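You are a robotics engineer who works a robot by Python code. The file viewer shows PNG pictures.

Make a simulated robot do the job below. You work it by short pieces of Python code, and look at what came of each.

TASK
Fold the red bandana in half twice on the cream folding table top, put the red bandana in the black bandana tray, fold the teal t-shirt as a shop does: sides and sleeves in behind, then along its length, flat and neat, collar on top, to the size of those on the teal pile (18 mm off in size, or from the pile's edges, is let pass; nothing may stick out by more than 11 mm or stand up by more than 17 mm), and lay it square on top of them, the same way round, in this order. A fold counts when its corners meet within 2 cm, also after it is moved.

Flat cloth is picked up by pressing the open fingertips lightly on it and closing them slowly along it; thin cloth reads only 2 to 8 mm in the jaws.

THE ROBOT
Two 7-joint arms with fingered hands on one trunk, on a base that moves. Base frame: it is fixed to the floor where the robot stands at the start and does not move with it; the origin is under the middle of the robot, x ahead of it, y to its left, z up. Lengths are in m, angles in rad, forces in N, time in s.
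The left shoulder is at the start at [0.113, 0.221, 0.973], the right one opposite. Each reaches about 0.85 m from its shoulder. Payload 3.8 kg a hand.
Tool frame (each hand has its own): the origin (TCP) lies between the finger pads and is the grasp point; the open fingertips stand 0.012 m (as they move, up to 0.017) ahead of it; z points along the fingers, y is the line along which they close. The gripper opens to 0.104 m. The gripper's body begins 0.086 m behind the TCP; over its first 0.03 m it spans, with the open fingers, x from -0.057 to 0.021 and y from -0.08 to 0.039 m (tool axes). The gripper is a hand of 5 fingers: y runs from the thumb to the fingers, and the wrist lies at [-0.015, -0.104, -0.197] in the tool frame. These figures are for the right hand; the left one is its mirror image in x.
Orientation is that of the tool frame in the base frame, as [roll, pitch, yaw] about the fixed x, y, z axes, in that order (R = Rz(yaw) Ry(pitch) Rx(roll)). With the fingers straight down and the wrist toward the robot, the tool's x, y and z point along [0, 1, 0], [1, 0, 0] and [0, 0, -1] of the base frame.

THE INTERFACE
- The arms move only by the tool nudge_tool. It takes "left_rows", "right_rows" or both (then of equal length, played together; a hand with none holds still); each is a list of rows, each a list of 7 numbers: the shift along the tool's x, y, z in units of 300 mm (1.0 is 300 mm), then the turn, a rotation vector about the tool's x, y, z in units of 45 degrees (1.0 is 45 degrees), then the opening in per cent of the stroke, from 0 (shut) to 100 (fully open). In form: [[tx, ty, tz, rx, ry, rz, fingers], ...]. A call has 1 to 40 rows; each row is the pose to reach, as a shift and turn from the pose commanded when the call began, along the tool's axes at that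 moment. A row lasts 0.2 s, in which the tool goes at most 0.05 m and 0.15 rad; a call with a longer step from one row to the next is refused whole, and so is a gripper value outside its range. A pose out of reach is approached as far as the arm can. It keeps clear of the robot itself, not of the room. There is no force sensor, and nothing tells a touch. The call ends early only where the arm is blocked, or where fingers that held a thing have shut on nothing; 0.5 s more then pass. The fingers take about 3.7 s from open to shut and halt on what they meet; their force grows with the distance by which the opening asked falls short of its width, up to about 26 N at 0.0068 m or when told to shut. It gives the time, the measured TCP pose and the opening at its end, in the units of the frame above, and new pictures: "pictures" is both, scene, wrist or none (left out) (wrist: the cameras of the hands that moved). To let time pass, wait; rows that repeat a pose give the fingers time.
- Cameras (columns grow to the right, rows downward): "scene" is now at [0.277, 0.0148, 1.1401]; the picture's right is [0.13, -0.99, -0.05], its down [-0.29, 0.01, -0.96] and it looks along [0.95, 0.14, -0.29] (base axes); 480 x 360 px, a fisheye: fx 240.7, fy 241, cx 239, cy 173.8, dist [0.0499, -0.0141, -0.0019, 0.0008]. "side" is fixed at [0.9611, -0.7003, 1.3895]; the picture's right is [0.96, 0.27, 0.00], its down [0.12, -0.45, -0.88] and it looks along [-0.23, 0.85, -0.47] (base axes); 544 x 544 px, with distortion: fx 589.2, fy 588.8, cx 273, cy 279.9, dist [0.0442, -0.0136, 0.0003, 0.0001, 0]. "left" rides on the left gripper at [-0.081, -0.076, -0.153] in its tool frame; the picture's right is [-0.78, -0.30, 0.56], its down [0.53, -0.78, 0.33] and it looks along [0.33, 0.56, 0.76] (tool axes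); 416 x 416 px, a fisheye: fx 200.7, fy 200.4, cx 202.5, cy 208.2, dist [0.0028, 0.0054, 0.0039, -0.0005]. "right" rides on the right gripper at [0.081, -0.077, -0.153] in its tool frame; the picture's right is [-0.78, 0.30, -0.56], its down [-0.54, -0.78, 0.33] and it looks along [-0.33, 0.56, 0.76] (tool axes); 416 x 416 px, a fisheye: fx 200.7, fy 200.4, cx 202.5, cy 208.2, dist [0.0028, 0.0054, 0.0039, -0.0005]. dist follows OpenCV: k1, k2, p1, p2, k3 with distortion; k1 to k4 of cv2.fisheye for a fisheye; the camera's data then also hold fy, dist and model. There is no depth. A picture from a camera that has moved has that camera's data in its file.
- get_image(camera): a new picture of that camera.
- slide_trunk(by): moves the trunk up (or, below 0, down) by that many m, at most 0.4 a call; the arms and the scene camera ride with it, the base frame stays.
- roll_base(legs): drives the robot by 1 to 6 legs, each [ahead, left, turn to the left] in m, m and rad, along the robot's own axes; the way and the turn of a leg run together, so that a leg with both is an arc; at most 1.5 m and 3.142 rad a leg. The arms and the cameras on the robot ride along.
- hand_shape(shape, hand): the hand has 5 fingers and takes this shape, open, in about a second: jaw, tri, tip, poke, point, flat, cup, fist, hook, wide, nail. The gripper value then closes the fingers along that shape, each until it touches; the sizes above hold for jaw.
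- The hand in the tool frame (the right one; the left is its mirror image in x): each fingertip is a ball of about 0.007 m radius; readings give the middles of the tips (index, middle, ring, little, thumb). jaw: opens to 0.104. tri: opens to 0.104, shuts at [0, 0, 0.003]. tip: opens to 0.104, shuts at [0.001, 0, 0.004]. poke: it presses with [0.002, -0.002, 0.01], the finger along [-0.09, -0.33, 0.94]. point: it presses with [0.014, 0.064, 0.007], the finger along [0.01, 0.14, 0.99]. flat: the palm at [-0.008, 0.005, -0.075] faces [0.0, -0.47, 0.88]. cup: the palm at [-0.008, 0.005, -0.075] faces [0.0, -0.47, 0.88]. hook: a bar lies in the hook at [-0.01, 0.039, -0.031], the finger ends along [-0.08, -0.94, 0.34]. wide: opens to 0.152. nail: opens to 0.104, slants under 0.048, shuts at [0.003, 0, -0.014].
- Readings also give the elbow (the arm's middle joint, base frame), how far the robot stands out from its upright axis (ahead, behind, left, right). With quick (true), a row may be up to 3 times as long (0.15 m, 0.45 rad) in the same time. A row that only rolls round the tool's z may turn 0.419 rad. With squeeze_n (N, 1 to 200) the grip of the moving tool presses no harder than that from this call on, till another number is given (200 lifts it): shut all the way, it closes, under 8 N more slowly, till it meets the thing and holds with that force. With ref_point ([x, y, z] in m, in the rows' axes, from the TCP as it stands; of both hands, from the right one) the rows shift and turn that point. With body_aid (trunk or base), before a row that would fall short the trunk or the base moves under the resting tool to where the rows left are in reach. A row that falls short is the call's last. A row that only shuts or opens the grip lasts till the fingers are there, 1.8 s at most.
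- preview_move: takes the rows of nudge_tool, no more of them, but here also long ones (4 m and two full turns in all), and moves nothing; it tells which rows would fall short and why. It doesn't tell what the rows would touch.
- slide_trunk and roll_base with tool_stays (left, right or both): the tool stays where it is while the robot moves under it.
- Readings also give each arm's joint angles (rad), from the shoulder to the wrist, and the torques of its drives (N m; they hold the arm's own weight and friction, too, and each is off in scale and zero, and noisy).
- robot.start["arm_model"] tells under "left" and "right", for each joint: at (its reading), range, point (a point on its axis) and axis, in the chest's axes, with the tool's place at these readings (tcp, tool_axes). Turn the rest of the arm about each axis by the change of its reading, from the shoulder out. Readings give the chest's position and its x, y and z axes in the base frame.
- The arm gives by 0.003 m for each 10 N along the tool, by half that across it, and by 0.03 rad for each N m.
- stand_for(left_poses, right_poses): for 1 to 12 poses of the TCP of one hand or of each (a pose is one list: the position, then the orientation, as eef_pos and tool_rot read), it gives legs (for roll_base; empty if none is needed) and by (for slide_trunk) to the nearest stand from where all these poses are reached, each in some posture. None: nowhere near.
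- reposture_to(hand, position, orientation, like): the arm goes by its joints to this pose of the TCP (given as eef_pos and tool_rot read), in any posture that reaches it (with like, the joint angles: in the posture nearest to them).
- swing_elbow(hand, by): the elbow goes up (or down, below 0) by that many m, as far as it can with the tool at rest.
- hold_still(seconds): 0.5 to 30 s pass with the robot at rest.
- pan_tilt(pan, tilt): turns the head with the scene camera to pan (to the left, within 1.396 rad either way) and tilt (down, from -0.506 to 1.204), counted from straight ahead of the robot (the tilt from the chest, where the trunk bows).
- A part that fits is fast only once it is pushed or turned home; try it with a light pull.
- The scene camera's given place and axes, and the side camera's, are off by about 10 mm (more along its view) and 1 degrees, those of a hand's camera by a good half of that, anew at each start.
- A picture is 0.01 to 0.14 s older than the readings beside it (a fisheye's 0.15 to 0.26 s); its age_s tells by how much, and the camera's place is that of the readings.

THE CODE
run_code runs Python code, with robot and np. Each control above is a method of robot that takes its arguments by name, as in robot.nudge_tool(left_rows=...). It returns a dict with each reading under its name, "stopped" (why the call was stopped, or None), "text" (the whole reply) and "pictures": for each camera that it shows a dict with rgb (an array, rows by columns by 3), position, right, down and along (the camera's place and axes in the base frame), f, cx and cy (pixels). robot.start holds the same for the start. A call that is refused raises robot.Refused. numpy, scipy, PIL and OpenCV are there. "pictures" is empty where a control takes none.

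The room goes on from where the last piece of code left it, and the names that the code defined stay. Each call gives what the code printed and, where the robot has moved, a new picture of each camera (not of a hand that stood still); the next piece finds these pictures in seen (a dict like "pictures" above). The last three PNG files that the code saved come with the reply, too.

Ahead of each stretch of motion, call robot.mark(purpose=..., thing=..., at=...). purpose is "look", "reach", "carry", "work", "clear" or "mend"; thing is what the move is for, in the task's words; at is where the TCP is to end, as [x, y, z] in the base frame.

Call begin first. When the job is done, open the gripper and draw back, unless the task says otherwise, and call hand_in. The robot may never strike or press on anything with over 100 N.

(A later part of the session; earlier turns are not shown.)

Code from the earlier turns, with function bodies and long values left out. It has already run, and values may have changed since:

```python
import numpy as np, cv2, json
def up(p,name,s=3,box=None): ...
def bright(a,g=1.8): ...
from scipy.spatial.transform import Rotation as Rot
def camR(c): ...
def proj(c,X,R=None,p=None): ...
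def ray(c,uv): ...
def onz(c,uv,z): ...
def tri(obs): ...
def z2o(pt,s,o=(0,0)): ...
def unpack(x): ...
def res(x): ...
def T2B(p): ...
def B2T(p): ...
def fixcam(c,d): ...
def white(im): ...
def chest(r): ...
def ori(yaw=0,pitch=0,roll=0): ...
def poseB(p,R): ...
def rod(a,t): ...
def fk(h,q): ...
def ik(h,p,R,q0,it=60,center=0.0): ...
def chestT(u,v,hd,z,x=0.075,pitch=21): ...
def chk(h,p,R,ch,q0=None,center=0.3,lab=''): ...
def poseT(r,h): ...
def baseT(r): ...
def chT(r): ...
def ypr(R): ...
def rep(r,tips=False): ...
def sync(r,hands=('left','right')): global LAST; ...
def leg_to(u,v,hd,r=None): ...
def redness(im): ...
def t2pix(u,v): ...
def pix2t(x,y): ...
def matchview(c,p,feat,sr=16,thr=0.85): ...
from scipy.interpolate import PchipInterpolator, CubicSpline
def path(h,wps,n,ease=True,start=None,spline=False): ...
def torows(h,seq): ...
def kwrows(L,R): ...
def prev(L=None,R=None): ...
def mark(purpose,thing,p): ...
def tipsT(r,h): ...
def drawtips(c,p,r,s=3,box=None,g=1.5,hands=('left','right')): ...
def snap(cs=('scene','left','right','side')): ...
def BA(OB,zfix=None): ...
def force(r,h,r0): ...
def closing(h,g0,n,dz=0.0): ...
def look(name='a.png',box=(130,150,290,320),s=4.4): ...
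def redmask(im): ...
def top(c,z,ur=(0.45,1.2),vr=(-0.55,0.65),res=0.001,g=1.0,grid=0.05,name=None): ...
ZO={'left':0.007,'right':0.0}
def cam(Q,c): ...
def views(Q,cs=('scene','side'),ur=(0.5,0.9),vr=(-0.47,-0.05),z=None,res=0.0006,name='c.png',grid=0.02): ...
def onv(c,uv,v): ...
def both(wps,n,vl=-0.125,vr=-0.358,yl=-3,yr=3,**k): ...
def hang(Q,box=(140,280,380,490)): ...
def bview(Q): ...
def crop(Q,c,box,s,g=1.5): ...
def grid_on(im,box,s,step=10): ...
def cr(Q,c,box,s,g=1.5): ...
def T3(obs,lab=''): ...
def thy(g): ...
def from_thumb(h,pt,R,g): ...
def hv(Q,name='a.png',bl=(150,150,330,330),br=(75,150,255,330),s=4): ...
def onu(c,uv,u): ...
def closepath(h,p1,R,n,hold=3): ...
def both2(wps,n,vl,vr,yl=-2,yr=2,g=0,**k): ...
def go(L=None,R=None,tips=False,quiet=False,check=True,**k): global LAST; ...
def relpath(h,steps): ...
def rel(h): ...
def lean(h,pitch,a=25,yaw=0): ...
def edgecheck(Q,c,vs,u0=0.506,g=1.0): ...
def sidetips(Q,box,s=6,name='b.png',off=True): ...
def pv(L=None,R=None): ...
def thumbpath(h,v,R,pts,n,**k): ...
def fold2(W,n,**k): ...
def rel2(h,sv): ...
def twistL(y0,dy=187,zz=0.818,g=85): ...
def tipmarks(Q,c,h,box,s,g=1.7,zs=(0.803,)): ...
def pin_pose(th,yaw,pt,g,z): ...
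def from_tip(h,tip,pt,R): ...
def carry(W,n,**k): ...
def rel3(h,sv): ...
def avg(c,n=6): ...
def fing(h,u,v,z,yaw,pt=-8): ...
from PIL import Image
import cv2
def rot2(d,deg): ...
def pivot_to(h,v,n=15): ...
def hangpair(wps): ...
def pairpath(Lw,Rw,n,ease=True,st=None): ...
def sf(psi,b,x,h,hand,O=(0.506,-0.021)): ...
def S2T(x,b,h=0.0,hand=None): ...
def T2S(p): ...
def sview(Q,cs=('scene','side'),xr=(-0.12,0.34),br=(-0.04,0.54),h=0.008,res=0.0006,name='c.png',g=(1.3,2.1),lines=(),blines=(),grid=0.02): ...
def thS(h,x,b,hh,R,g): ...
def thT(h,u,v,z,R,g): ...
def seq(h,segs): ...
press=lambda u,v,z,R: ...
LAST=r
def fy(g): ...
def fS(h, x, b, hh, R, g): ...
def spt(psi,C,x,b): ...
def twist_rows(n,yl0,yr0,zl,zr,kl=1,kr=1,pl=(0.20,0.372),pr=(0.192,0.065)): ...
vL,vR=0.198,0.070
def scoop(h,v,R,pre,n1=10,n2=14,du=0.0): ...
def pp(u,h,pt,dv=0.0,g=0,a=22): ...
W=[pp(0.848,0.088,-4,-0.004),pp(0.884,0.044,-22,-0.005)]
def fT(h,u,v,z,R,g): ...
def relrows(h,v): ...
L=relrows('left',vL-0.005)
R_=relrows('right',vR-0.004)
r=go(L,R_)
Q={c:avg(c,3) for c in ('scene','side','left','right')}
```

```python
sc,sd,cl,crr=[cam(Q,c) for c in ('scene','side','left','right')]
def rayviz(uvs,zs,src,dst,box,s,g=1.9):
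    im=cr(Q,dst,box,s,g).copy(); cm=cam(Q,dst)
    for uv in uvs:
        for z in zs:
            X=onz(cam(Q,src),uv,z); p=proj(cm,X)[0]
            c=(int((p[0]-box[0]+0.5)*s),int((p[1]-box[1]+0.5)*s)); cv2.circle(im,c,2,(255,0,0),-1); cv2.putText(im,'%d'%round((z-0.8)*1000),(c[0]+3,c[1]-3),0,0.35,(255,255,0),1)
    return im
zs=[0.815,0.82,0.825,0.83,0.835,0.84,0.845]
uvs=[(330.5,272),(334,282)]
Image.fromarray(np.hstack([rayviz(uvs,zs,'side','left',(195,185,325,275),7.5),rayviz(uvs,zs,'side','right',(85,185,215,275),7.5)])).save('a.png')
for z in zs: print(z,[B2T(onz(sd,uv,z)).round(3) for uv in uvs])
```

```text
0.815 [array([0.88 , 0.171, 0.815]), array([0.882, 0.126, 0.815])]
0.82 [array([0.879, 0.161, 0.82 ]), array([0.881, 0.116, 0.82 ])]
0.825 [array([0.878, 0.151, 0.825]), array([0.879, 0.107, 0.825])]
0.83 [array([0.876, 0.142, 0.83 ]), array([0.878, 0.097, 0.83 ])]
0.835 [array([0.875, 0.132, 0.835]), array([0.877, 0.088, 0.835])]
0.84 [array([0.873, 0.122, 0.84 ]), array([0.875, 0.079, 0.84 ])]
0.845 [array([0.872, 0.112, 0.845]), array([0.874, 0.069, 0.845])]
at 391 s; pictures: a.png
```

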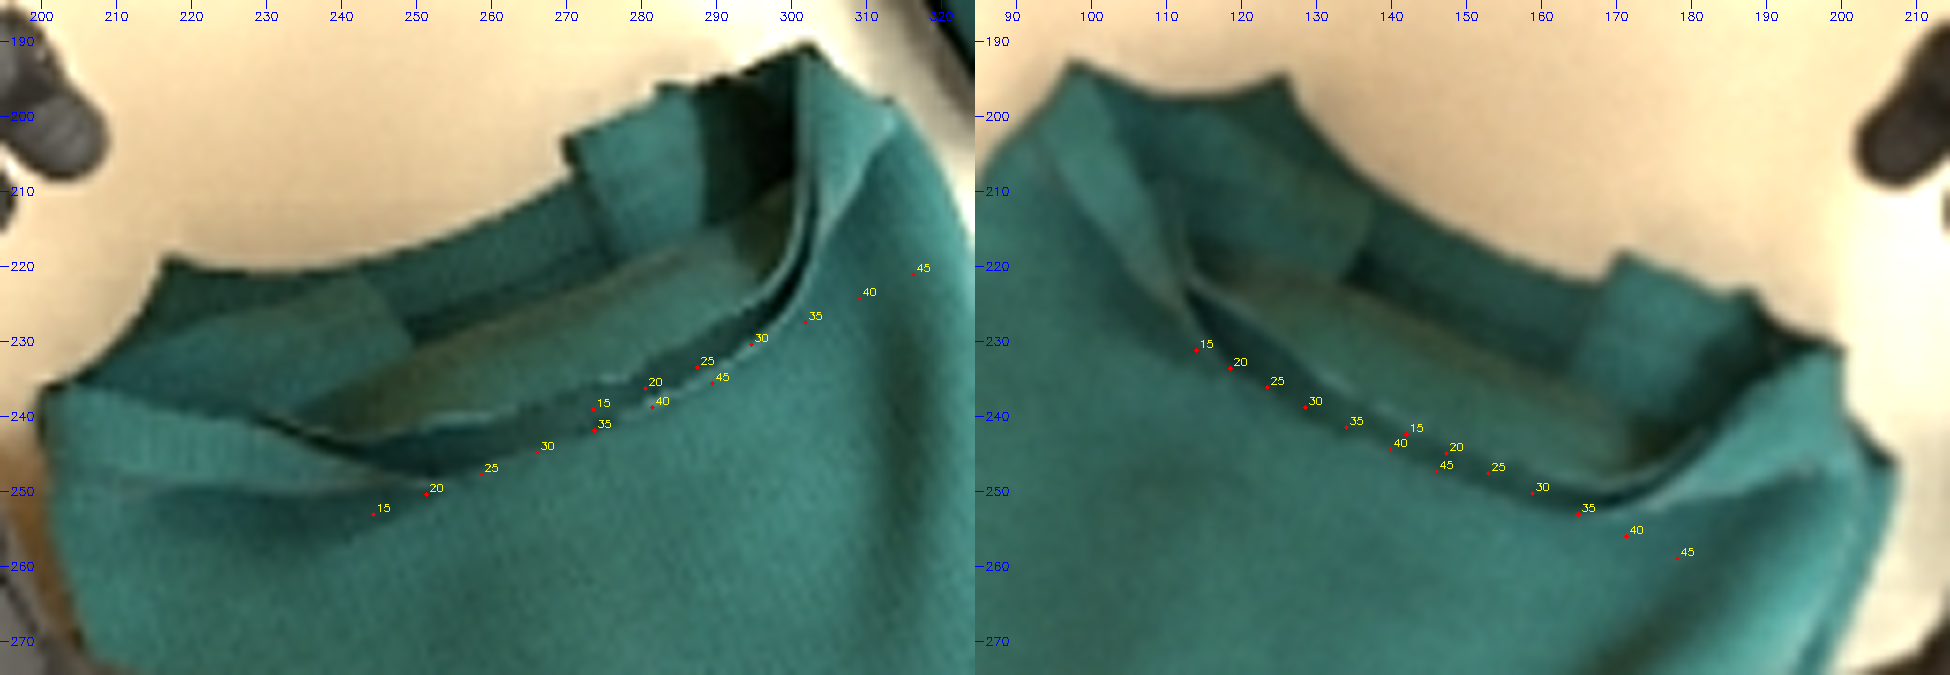

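```python
L=seq('left',[([fing('left',0.87,0.165,0.865,-5,-10),fing('left',0.845,0.135,0.836,-5,-10),fing('left',0.85,0.135,0.8245,-5,-10)],11,True),
  ([fing('left',0.885,0.135,0.8235,-5,-10),fing('left',0.905,0.135,0.820,-5,-10),fing('left',0.916,0.135,0.814,-5,-10)],9,False)])
L+=path('left',[fing('left',0.914,0.135,0.86,-5,-10)],4,start=L[-1])
R_=path('right',[((0.80,-0.03,0.935),lean('right',8,22),80),((0.70,-0.11,0.93),lean('right',25,22),84)],12); R_+=[R_[-1]]*(len(L)-len(R_))
mark('mend','teal t-shirt',L[-5][0])
r=go(L,R_)
Q={c:avg(c,3) for c in ('scene','side','left','right')}
views(Q,('scene','side'),ur=(0.64,1.02),vr=(-0.04,0.32),z=0.815,res=0.0005,grid=0.02)
Image.fromarray(np.hstack([cr(Q,'side',(230,220,390,330),6,2.1)[:660],cr(Q,'left',(170,170,335,335),4,1.9)])).save('a.png')
```

```text
t 396.8 stopped None base [0.264 0.038 0.189] chest [0.256 0.038 1.227]
  left [0.8572 0.129  0.8806] [ -4.8 -10.    0. ] dev [ 1.3 -0.  -0.6] gap 0.104 elb [0.51 0.31 1.03] q [ 0.81  0.22 -0.63  1.34  0.37 -1.42  0.46]
  right [ 0.7013 -0.1102  0.9295] [-0.1 24.8 21.9] dev [ 1.3 -0.2 -0.5] gap 0.0877 elb [ 0.36 -0.46  1.16] q [ 0.79  1.33 -1.36  2.35 -0.25 -0.72  1.9 ]
at 397 s; pictures: scene, right, left, side, c.png, a.png
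```

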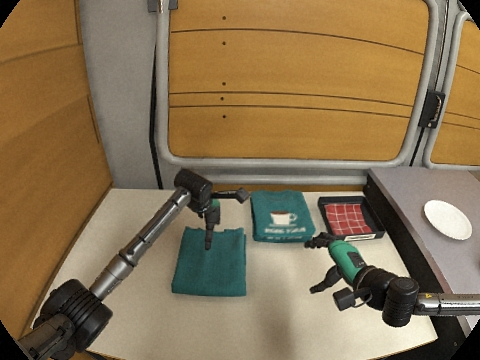

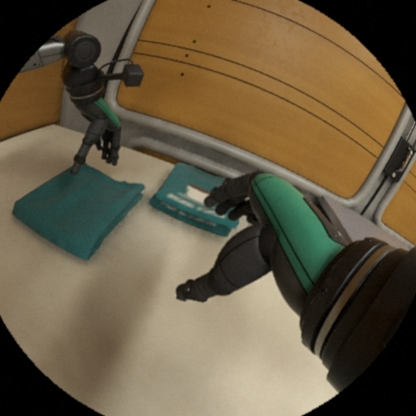

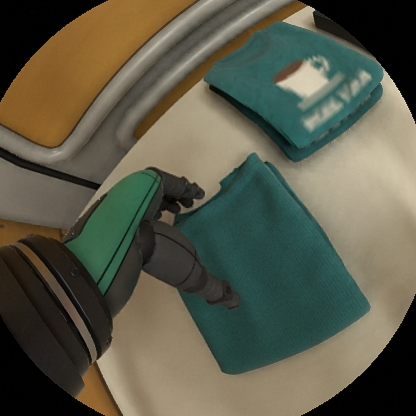

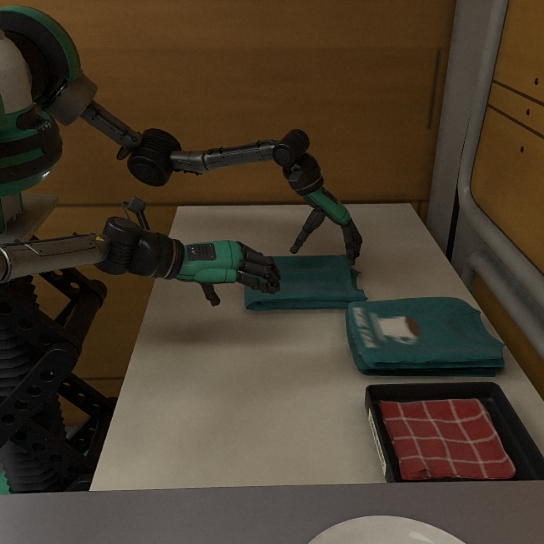

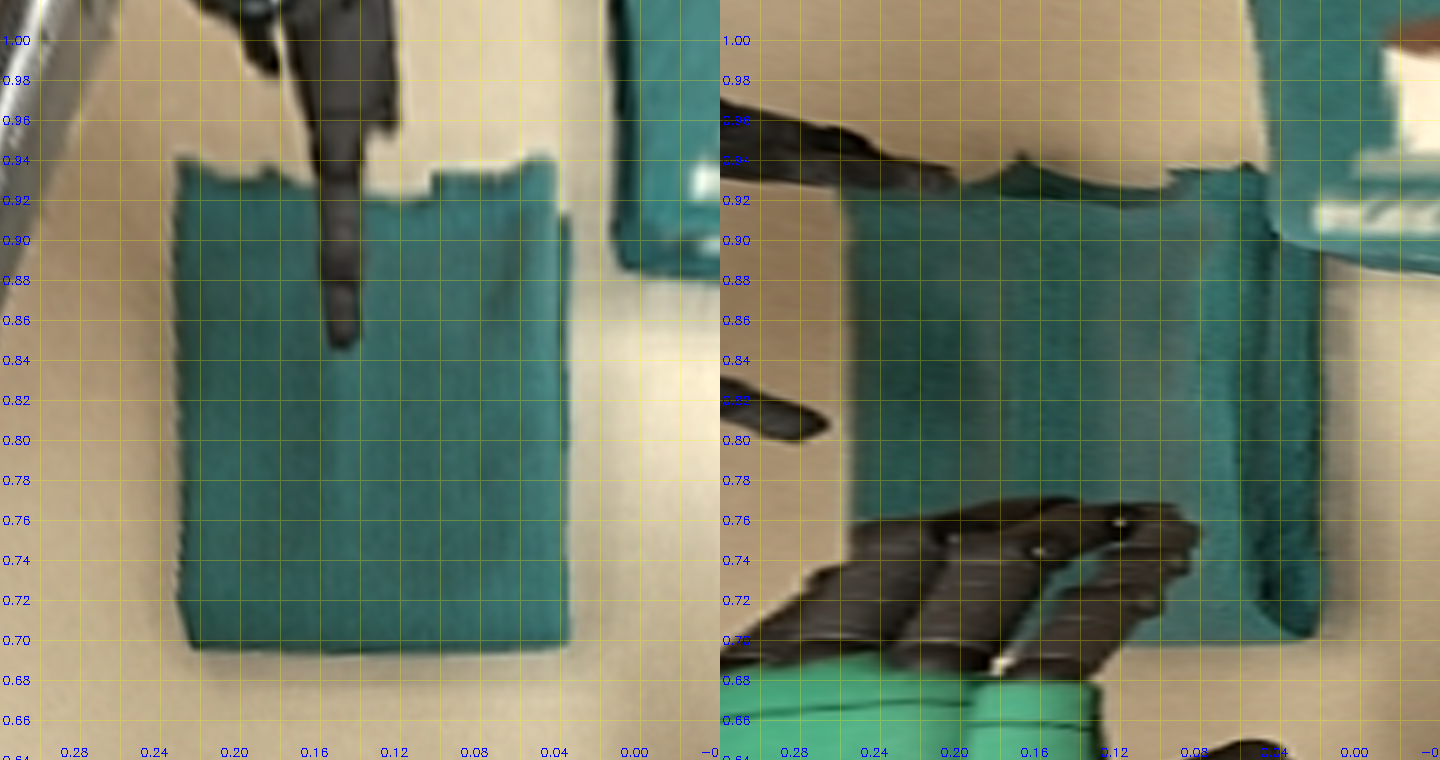

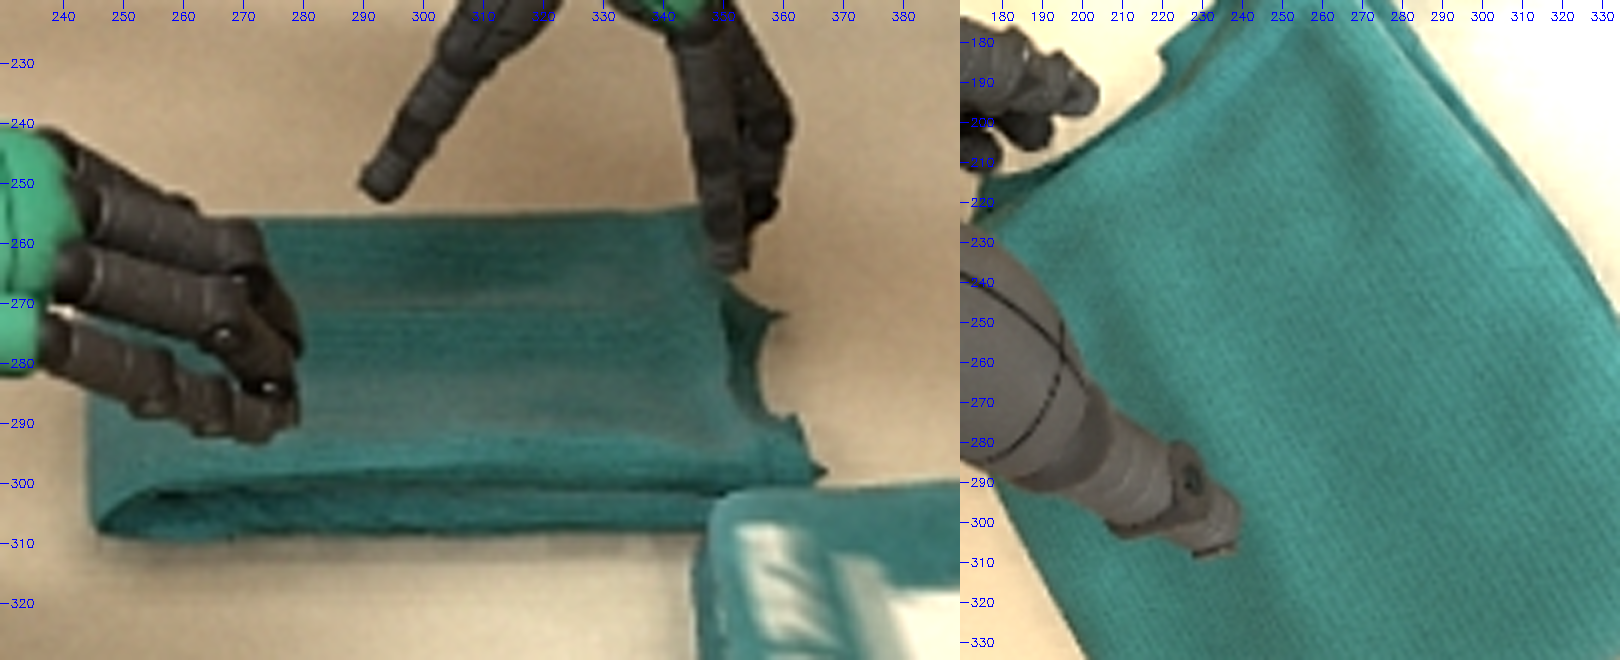

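```python
def spin_rows(n,z,yaw0=-90,off=0.043,C0=(0.818,0.132),Cf=(0.587,0.130),pt=0.5):
    ks=[0,0.17,0.45,0.72,0.86,1]; TH=PchipInterpolator(ks,[0,22,90,160,180,180]); CC=PchipInterpolator(ks,[C0,(0.755,0.138),(0.71,0.14),(0.685,0.133),(0.655,Cf[1]),Cf])
    out=[]
    for i in range(n+1):
        t=i/n; t=0.55*t+0.45*(3*t*t-2*t**3); th=float(TH(t)); C=CC(t); a=np.radians(th)
        out.append([np.array([C[0]+off*np.cos(a),C[1]+off*np.sin(a),z+0.003+ZO['left']]),ori(yaw0+th,pt),100])
    return out
SP=spin_rows(36,0.812)
print(max(Rot.from_matrix(a[1].T@b[1]).magnitude() for a,b in zip(SP,SP[1:])))
ch=chT(LAST); q=LAST['left_joint angles']
for i in range(0,37,4): q=chk('left',SP[i][0],SP[i][1],ch,q)
La=path('left',[(SP[0][0]+[0,0,0.045],SP[0][1],100)],12); La+=path('left',[SP[0]],5,start=La[-1])
print(robot.preview_move(**kwrows(La[::2]+[La[-1]]+SP[2::2],None))['text'][:500])
```

```text
0.16917570475973318
 l [0.86 0.13 0.82] err 0.000 q [ 1.12  0.15 -0.79  0.48  1.41 -1.31 -1.52] marg 0.45 j4 elb [0.56 0.28 1.1 ]
 l [0.83 0.14 0.82] err 0.000 q [ 0.94  0.41 -0.89  1.02  1.46 -1.19 -1.16] marg 0.82 j2 elb [0.52 0.36 1.06]
 l [0.79 0.16 0.82] err 0.000 q [ 0.81  0.64 -0.93  1.41  1.35 -0.99 -0.73] marg 1.01 j6 elb [0.48 0.41 1.05]
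 l [0.76 0.17 0.82] err 0.000 q [ 0.67  0.83 -0.96  1.76  0.9  -0.85  0.08] marg 0.75 j4 elb [0.43 0.46 1.06]
 l [0.72 0.18 0.82] err 0.000 q [ 0.47  0.82 -0.9   2.02  0.29 -1.17  0.95] marg 0.49 j4 elb [0.4  0.46 1.03]
 l [0.68 0.17 0.82] err 0.000 q [ 0.36  0.56 -0.89  2.05 -0.07 -1.72  1.46] marg 0.29 j6 elb [0.39 0.4  0.98]
 l [0.65 0.15 0.82] err 0.000 q [ 0.01 -0.15 -0.5   1.89 -0.86 -1.85  1.38] marg 0.16 j6 elb [0.31 0.2  0.94]
 l [0.62 0.13 0.82] err 0.000 q [ 0.   -0.34 -0.45  1.78 -1.04 -1.99  1.64] marg 0.02 j6 elb [0.3  0.15 0.95]
 l [0.59 0.13 0.82] err 0.000 q [-0.12 -0.36 -0.49  1.87 -1.1  -1.99  1.67] marg 0.02 j6 elb [0.27 0.14 0.96]
 l [0.54 0.13 0.82] err 0.000 q [-0.28 -0.35 -0.56  1.98 -1.16 -1.97  1.68] marg 0.04 j6 elb [0.23 0.14 0.96]
left hand would fall short: row 25, 26, 27, 28 (row 25: joint 6, 7 at its end (1 is at the shoulder); short by 0.012 m and 0.035 rad; the last pose is in reach with the trunk moved by -0.05 m; with body_aid the robot looks for a place from which the rows are in reach)
left fingertips at the last pose, as now bent (base frame): [[0.472, 0.342, 0.819], [0.455, 0.337, 0.818], [0.439, 0.333, 0.822], [0.427, 0.323, 0.839], [0.5, 0.227, 0.819]]
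at 397 s; pictures: scene, side
```

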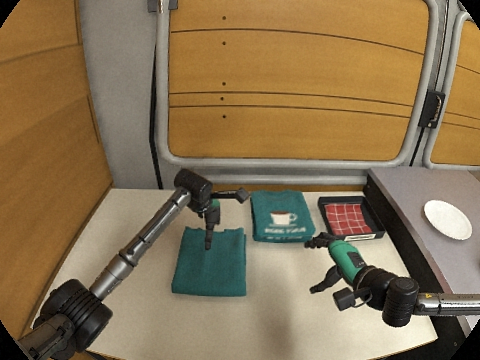

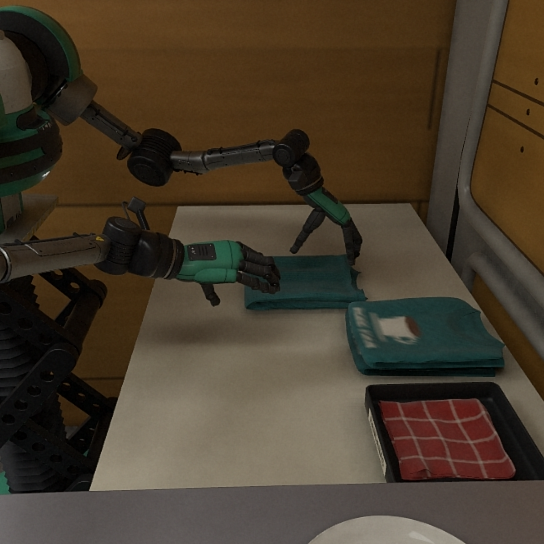

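```python
def spin_rows(n,z,yaw0=-95,off=0.035,C0=(0.818,0.132),pt=0.5):
    ks=[0,0.13,0.5,1]; TH=PchipInterpolator(ks,[0,20,90,180]); CC=PchipInterpolator(ks,[C0,(0.795,0.160),(0.782,0.175),(0.785,0.155)])
    out=[]
    for i in range(n+1):
        t=i/n; t=0.6*t+0.4*(3*t*t-2*t**3); th=float(TH(t)); C=CC(t); a=np.radians(th)
        out.append([np.array([C[0]+off*np.cos(a),C[1]+off*np.sin(a),z+0.003+ZO['left']]),ori(yaw0+th,pt),100])
        cs=np.array([[0.12,-0.097],[-0.122,-0.097],[-0.122,0.097]]); P=C+np.array([rot2(c,th) for c in cs])
        out[-1].append(min(np.hypot(max(0,0.885-p[0]),max(0,p[1]-0.014)) for p in P))
    print('pile clearance',np.round([o[3] for o in out],3))
    return [o[:3] for o in out]
SP=spin_rows(29,0.812)
print(max(Rot.from_matrix(a[1].T@b[1]).magnitude() for a,b in zip(SP,SP[1:])))
ch=chT(LAST); q=LAST['left_joint angles']
for i in list(range(0,30,4))+[29]: q=chk('left',SP[i][0],SP[i][1],ch,q)
La=path('left',[(SP[0][0]+[0,0,0.045],SP[0][1],100)],14); La+=path('left',[SP[0]],5,start=La[-1])
print(robot.preview_move(**kwrows(La[::2]+[La[-1]]+SP[1:],None))['text'][:500])
```

```text
pile clearance [0.021 0.034 0.049 0.065 0.082 0.098 0.116 0.135 0.128 0.11  0.091 0.072
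 0.053 0.039 0.036 0.046 0.06  0.076 0.093 0.111 0.097 0.078 0.061 0.045
 0.032 0.024 0.025 0.031 0.038 0.044]
0.13914270459525552
 l [0.85 0.13 0.82] err 0.000 q [ 1.15  0.15 -0.91  0.45  1.53 -1.33 -1.6 ] marg 0.41 j4 elb [0.56 0.28 1.1 ]
 l [0.83 0.17 0.82] err 0.000 q [ 0.96  0.48 -0.95  1.02  1.54 -1.15 -1.16] marg 0.86 j6 elb [0.52 0.37 1.07]
 l [0.82 0.19 0.82] err 0.000 q [ 0.85  0.7  -0.99  1.38  1.34 -0.89 -0.56] marg 1.11 j2 elb [0.48 0.43 1.07]
 l [0.79 0.21 0.82] err 0.000 q [ 0.74  0.83 -1.01  1.68  0.77 -0.85  0.38] marg 0.83 j4 elb [0.44 0.46 1.07]
 l [0.78 0.21 0.82] err 0.000 q [ 0.65  0.76 -0.98  1.82  0.33 -1.2   1.08] marg 0.69 j4 elb [0.43 0.44 1.04]
 l [0.76 0.2  0.82] err 0.000 q [ 0.67  0.59 -1.02  1.78  0.16 -1.6   1.53] marg 0.40 j6 elb [0.45 0.4  1.02]
 l [0.75 0.18 0.82] err 0.000 q [ 0.81  0.43 -1.14  1.61  0.24 -1.89  1.96] marg 0.12 j6 elb [0.49 0.36 1.03]
 l [0.75 0.16 0.82] err 0.000 q [ 1.21  0.34 -1.6   1.4   0.82 -1.88  2.52] marg 0.13 j6 elb [0.55 0.33 1.11]
 l [0.75 0.16 0.82] err 0.000 q [ 1.42  0.27 -1.89  1.35  1.12 -1.74  2.67] marg 0.26 j6 elb [0.58 0.31 1.15]
every row is in reach
left fingertips at the last pose, as now bent (base frame): [[0.666, 0.427, 0.819], [0.65, 0.423, 0.818], [0.633, 0.421, 0.822], [0.621, 0.412, 0.839], [0.685, 0.31, 0.819]]
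at 397 s; pictures: scene, side
```

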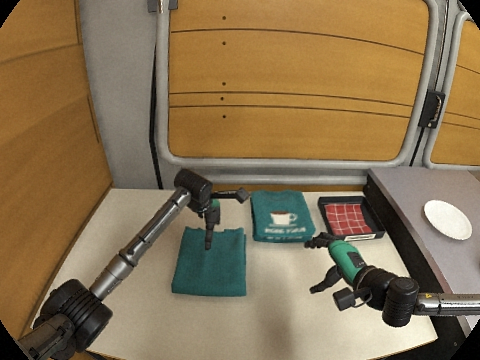

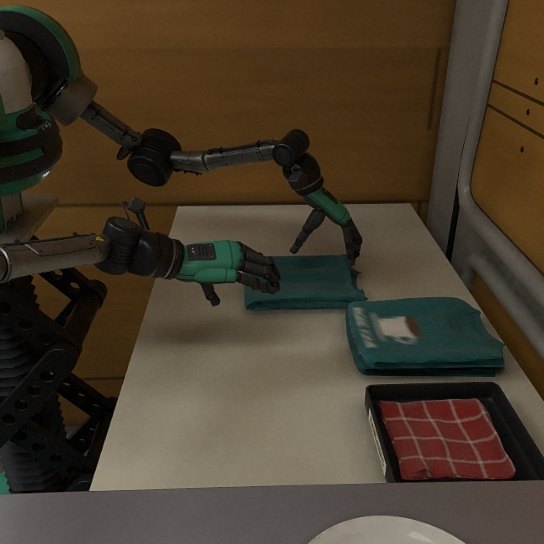

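```python
La=path('left',[(SP[0][0]+[0,0,0.042],SP[0][1],100)],15); La+=path('left',[SP[0]],5,start=La[-1])
mark('reach','teal t-shirt',La[-1][0])
r=go(La,None,tips=True)
print((tipsT(r,'left')-np.array([0,0,ZO['left']])).round(4))
Q=snap()
Image.fromarray(np.hstack([cr(Q,'side',(230,220,390,330),6,2.1)[:660],cr(Q,'left',(100,120,400,420-4),2.25,1.9)[:660]])).save('a.png')
```

```text
t 401.3 stopped None base [0.264 0.038 0.189] chest [0.255 0.038 1.227]
  left [0.854  0.1314 0.8245] [-95.    0.8   0.2] dev [ 1.  -0.6  2.5] gap 0.1011 elb [0.56 0.27 1.1 ] q [ 1.11  0.09 -0.59  0.44  1.23 -1.4  -1.62]
    tips [[-0.0061, 0.0593, 0.0027], [0.0108, 0.0591, 0.004], [0.0279, 0.0601, 0.0001], [0.0423, 0.0537, -0.0167], [0.0003, -0.0597, 0.0021]] tq [10.84, -0.53, 1.27, 3.45, 0.03, 0.31, -0.12]
  right [ 0.7004 -0.1104  0.9298] [-0.1 24.8 21.9] dev [ 0.4 -0.4 -0.2] gap 0.0877 elb [ 0.36 -0.46  1.16] q [ 0.79  1.33 -1.36  2.35 -0.25 -0.72  1.9 ]
    tips [[0.0057, 0.0504, 0.0039], [-0.0104, 0.0501, 0.0045], [-0.028, 0.0514, 0.0001], [-0.0427, 0.0503, -0.0146], [0.0002, -0.0517, 0.0027]] tq [8.22, 6.73, 6.89, 3.22, -0.48, 0.33, -0.06]
[[0.8428 0.0729 0.8156]
 [0.8597 0.0716 0.8143]
 [0.8766 0.0692 0.8183]
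 [0.8915 0.0745 0.8351]
 [0.8595 0.1909 0.8146]]
at 401 s; pictures: scene, left, side, a.png
```

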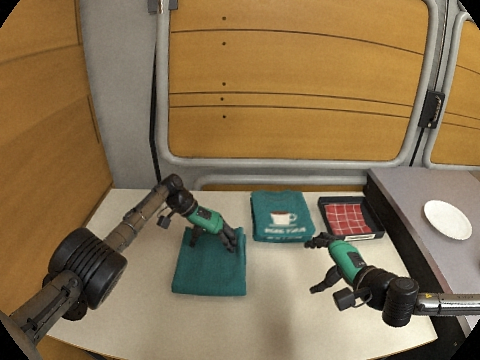

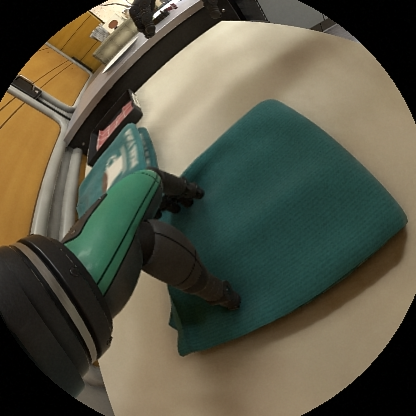

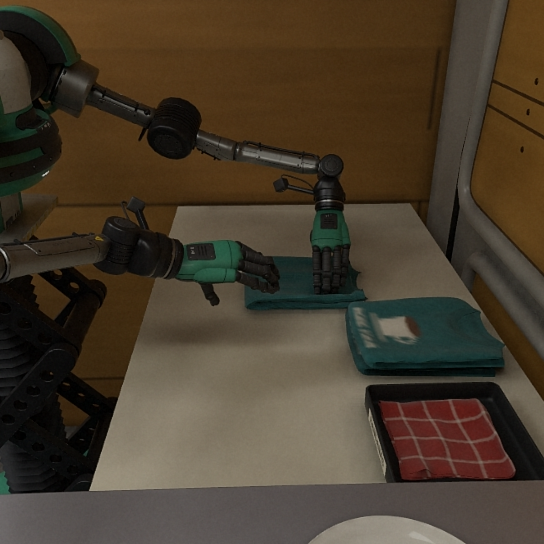

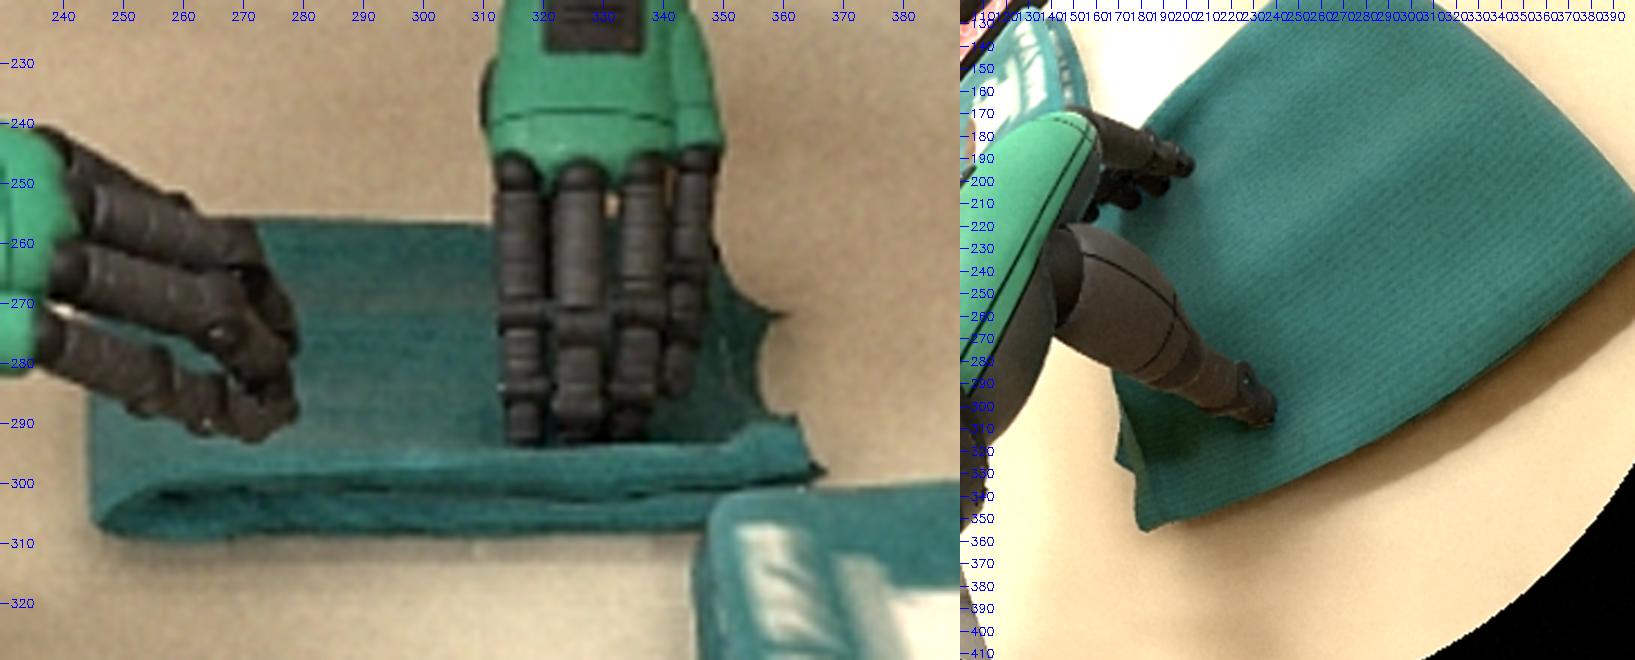

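```python
Q0=Q
mark('work','teal t-shirt',SP[-1][0])
r=go(SP[1:10],None,tips=True)
Q=snap()
Image.fromarray(np.hstack([cr(Q0,'left',(100,80,416,400),2.8,1.9),cr(Q,'left',(100,80,416,400),2.8,1.9)])).save('a.png')
views(Q,('scene','side'),ur=(0.58,1.02),vr=(-0.04,0.36),z=0.815,res=0.0006,grid=0.02)
```

```text
t 403.6 stopped None base [0.264 0.038 0.189] chest [0.255 0.038 1.227]
  left [0.8129 0.1941 0.8251] [-48.2   0.9   0. ] dev [ 2.  -0.8  3.1] gap 0.0916 elb [0.44 0.39 1.  ] q [ 0.55  0.5  -0.48  1.47  0.95 -1.11 -0.53]
    tips [[-0.0056, 0.0517, 0.0045], [0.0102, 0.0567, 0.0042], [0.0279, 0.0601, 0.0001], [0.043, 0.0538, -0.0183], [0.0002, -0.0573, 0.0006]] tq [7.87, 4.15, 3.19, 3.34, -0.22, -0.06, 0.0]
  right [ 0.7008 -0.1106  0.9297] [-0.1 24.8 21.9] dev [ 0.8 -0.6 -0.3] gap 0.0877 elb [ 0.36 -0.46  1.16] q [ 0.79  1.33 -1.36  2.35 -0.25 -0.72  1.9 ]
    tips [[0.0057, 0.0504, 0.0039], [-0.0104, 0.0501, 0.0045], [-0.028, 0.0514, 0.0001], [-0.0427, 0.0503, -0.0146], [0.0002, -0.0517, 0.0027]] tq [8.79, 6.9, 6.85, 3.53, -0.49, 0.23, -0.06]
at 404 s; pictures: scene, left, side, a.png, c.png
```

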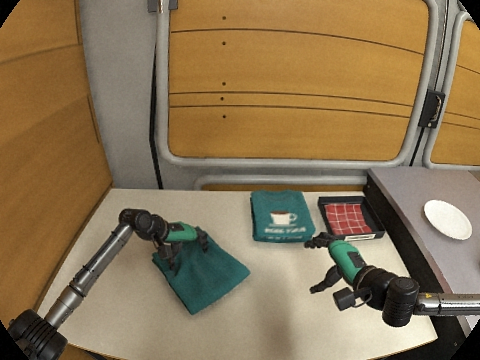

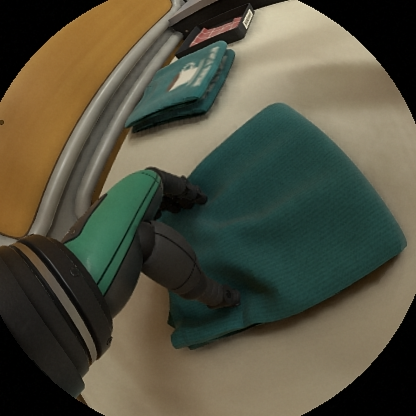

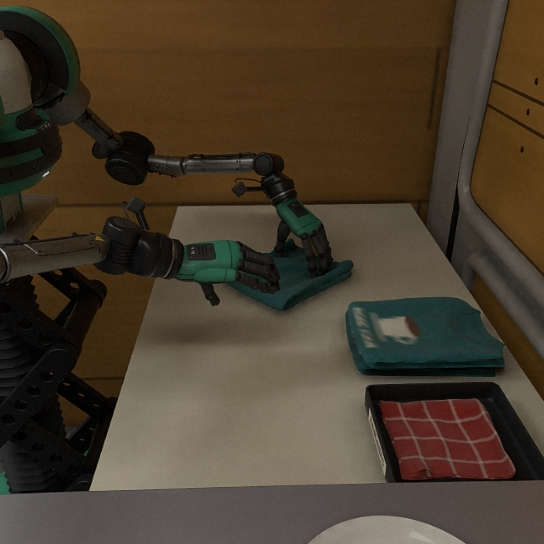

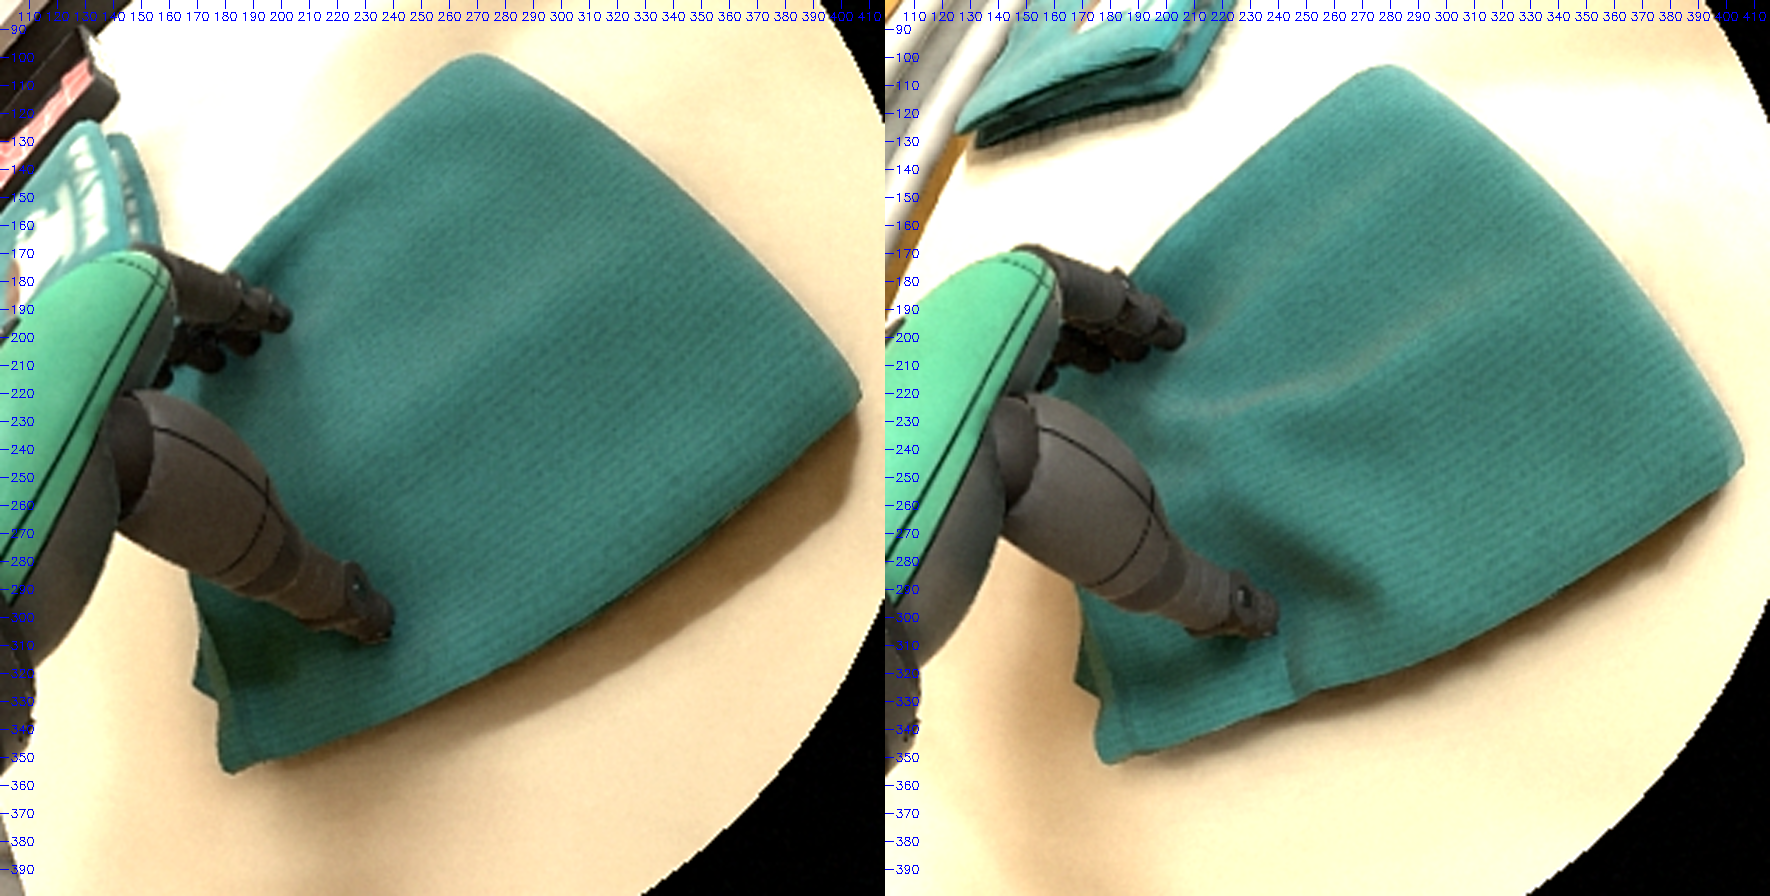

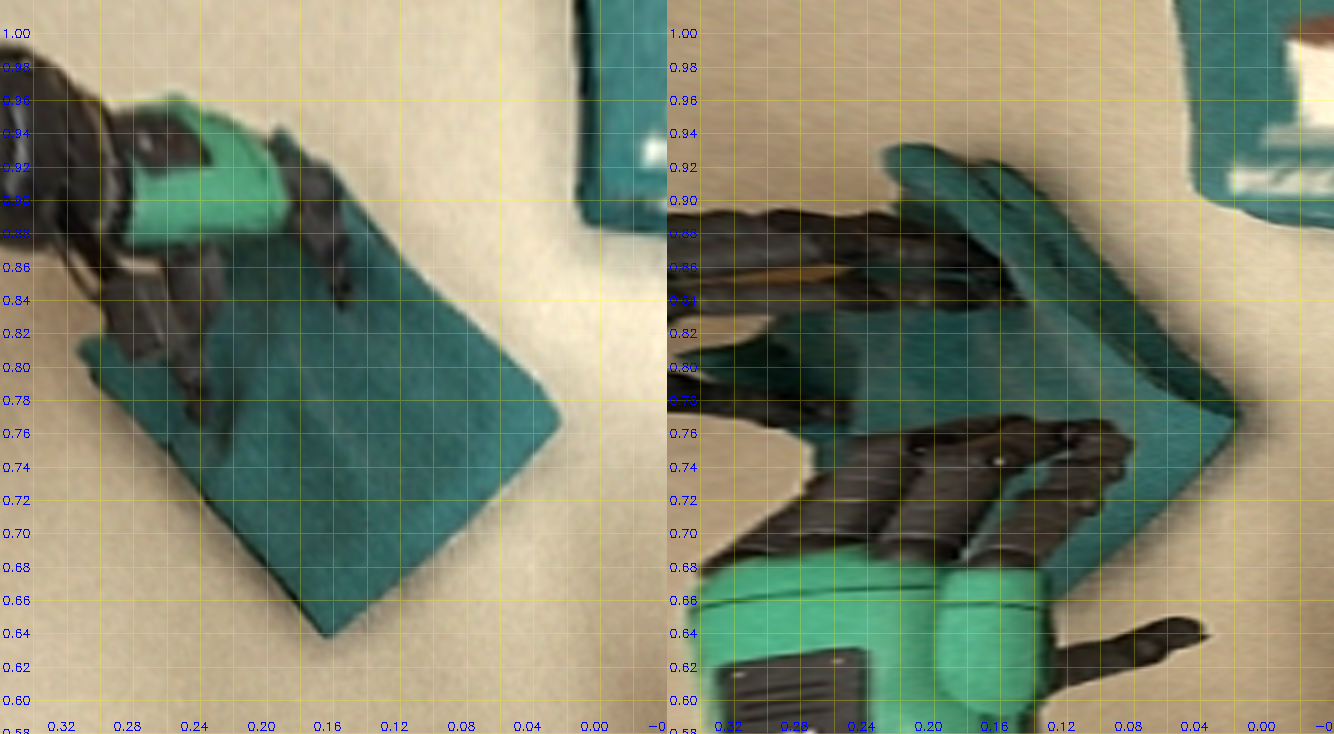

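```python
SP=spin_rows(29,0.8140,pt=-0.5)
Q1=Q
r=go(SP[10:17],None,tips=True)
Q=snap()
Image.fromarray(np.hstack([cr(Q1,'left',(100,80,416,400),2.8,1.9),cr(Q,'left',(100,80,416,400),2.8,1.9)])).save('a.png')
views(Q,('scene','side'),ur=(0.58,1.02),vr=(-0.04,0.36),z=0.815,res=0.0006,grid=0.02)
```

```text
pile clearance [0.021 0.034 0.049 0.065 0.082 0.098 0.116 0.135 0.128 0.11  0.091 0.072
 0.053 0.039 0.036 0.046 0.06  0.076 0.093 0.111 0.097 0.078 0.061 0.045
 0.032 0.024 0.025 0.031 0.038 0.044]
t 408.1 stopped None base [0.264 0.038 0.189] chest [0.255 0.038 1.227]
  left [0.7771 0.2091 0.8253] [ 6.3 -0.  -0.3] dev [2.  0.1 1.3] gap 0.0892 elb [0.38 0.35 0.96] q [ 0.28  0.36 -0.41  1.82  0.08 -1.3   0.59]
    tips [[-0.0055, 0.048, 0.005], [0.0111, 0.0603, 0.0035], [0.0279, 0.0601, 0.0001], [0.0427, 0.055, -0.0174], [-0.0012, -0.0548, 0.0005]] tq [6.57, 1.84, 2.32, 3.95, -0.33, -0.05, -0.06]
  right [ 0.7009 -0.1106  0.9297] [-0.1 24.8 21.9] dev [ 0.9 -0.6 -0.3] gap 0.0877 elb [ 0.36 -0.46  1.16] q [ 0.79  1.33 -1.36  2.35 -0.25 -0.72  1.9 ]
    tips [[0.0057, 0.0504, 0.0039], [-0.0104, 0.0501, 0.0045], [-0.028, 0.0514, 0.0001], [-0.0427, 0.0503, -0.0146], [0.0002, -0.0517, 0.0027]] tq [8.58, 7.21, 6.65, 3.06, -0.53, 0.34, -0.05]
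at 408 s; pictures: scene, left, side, a.png, c.png
```

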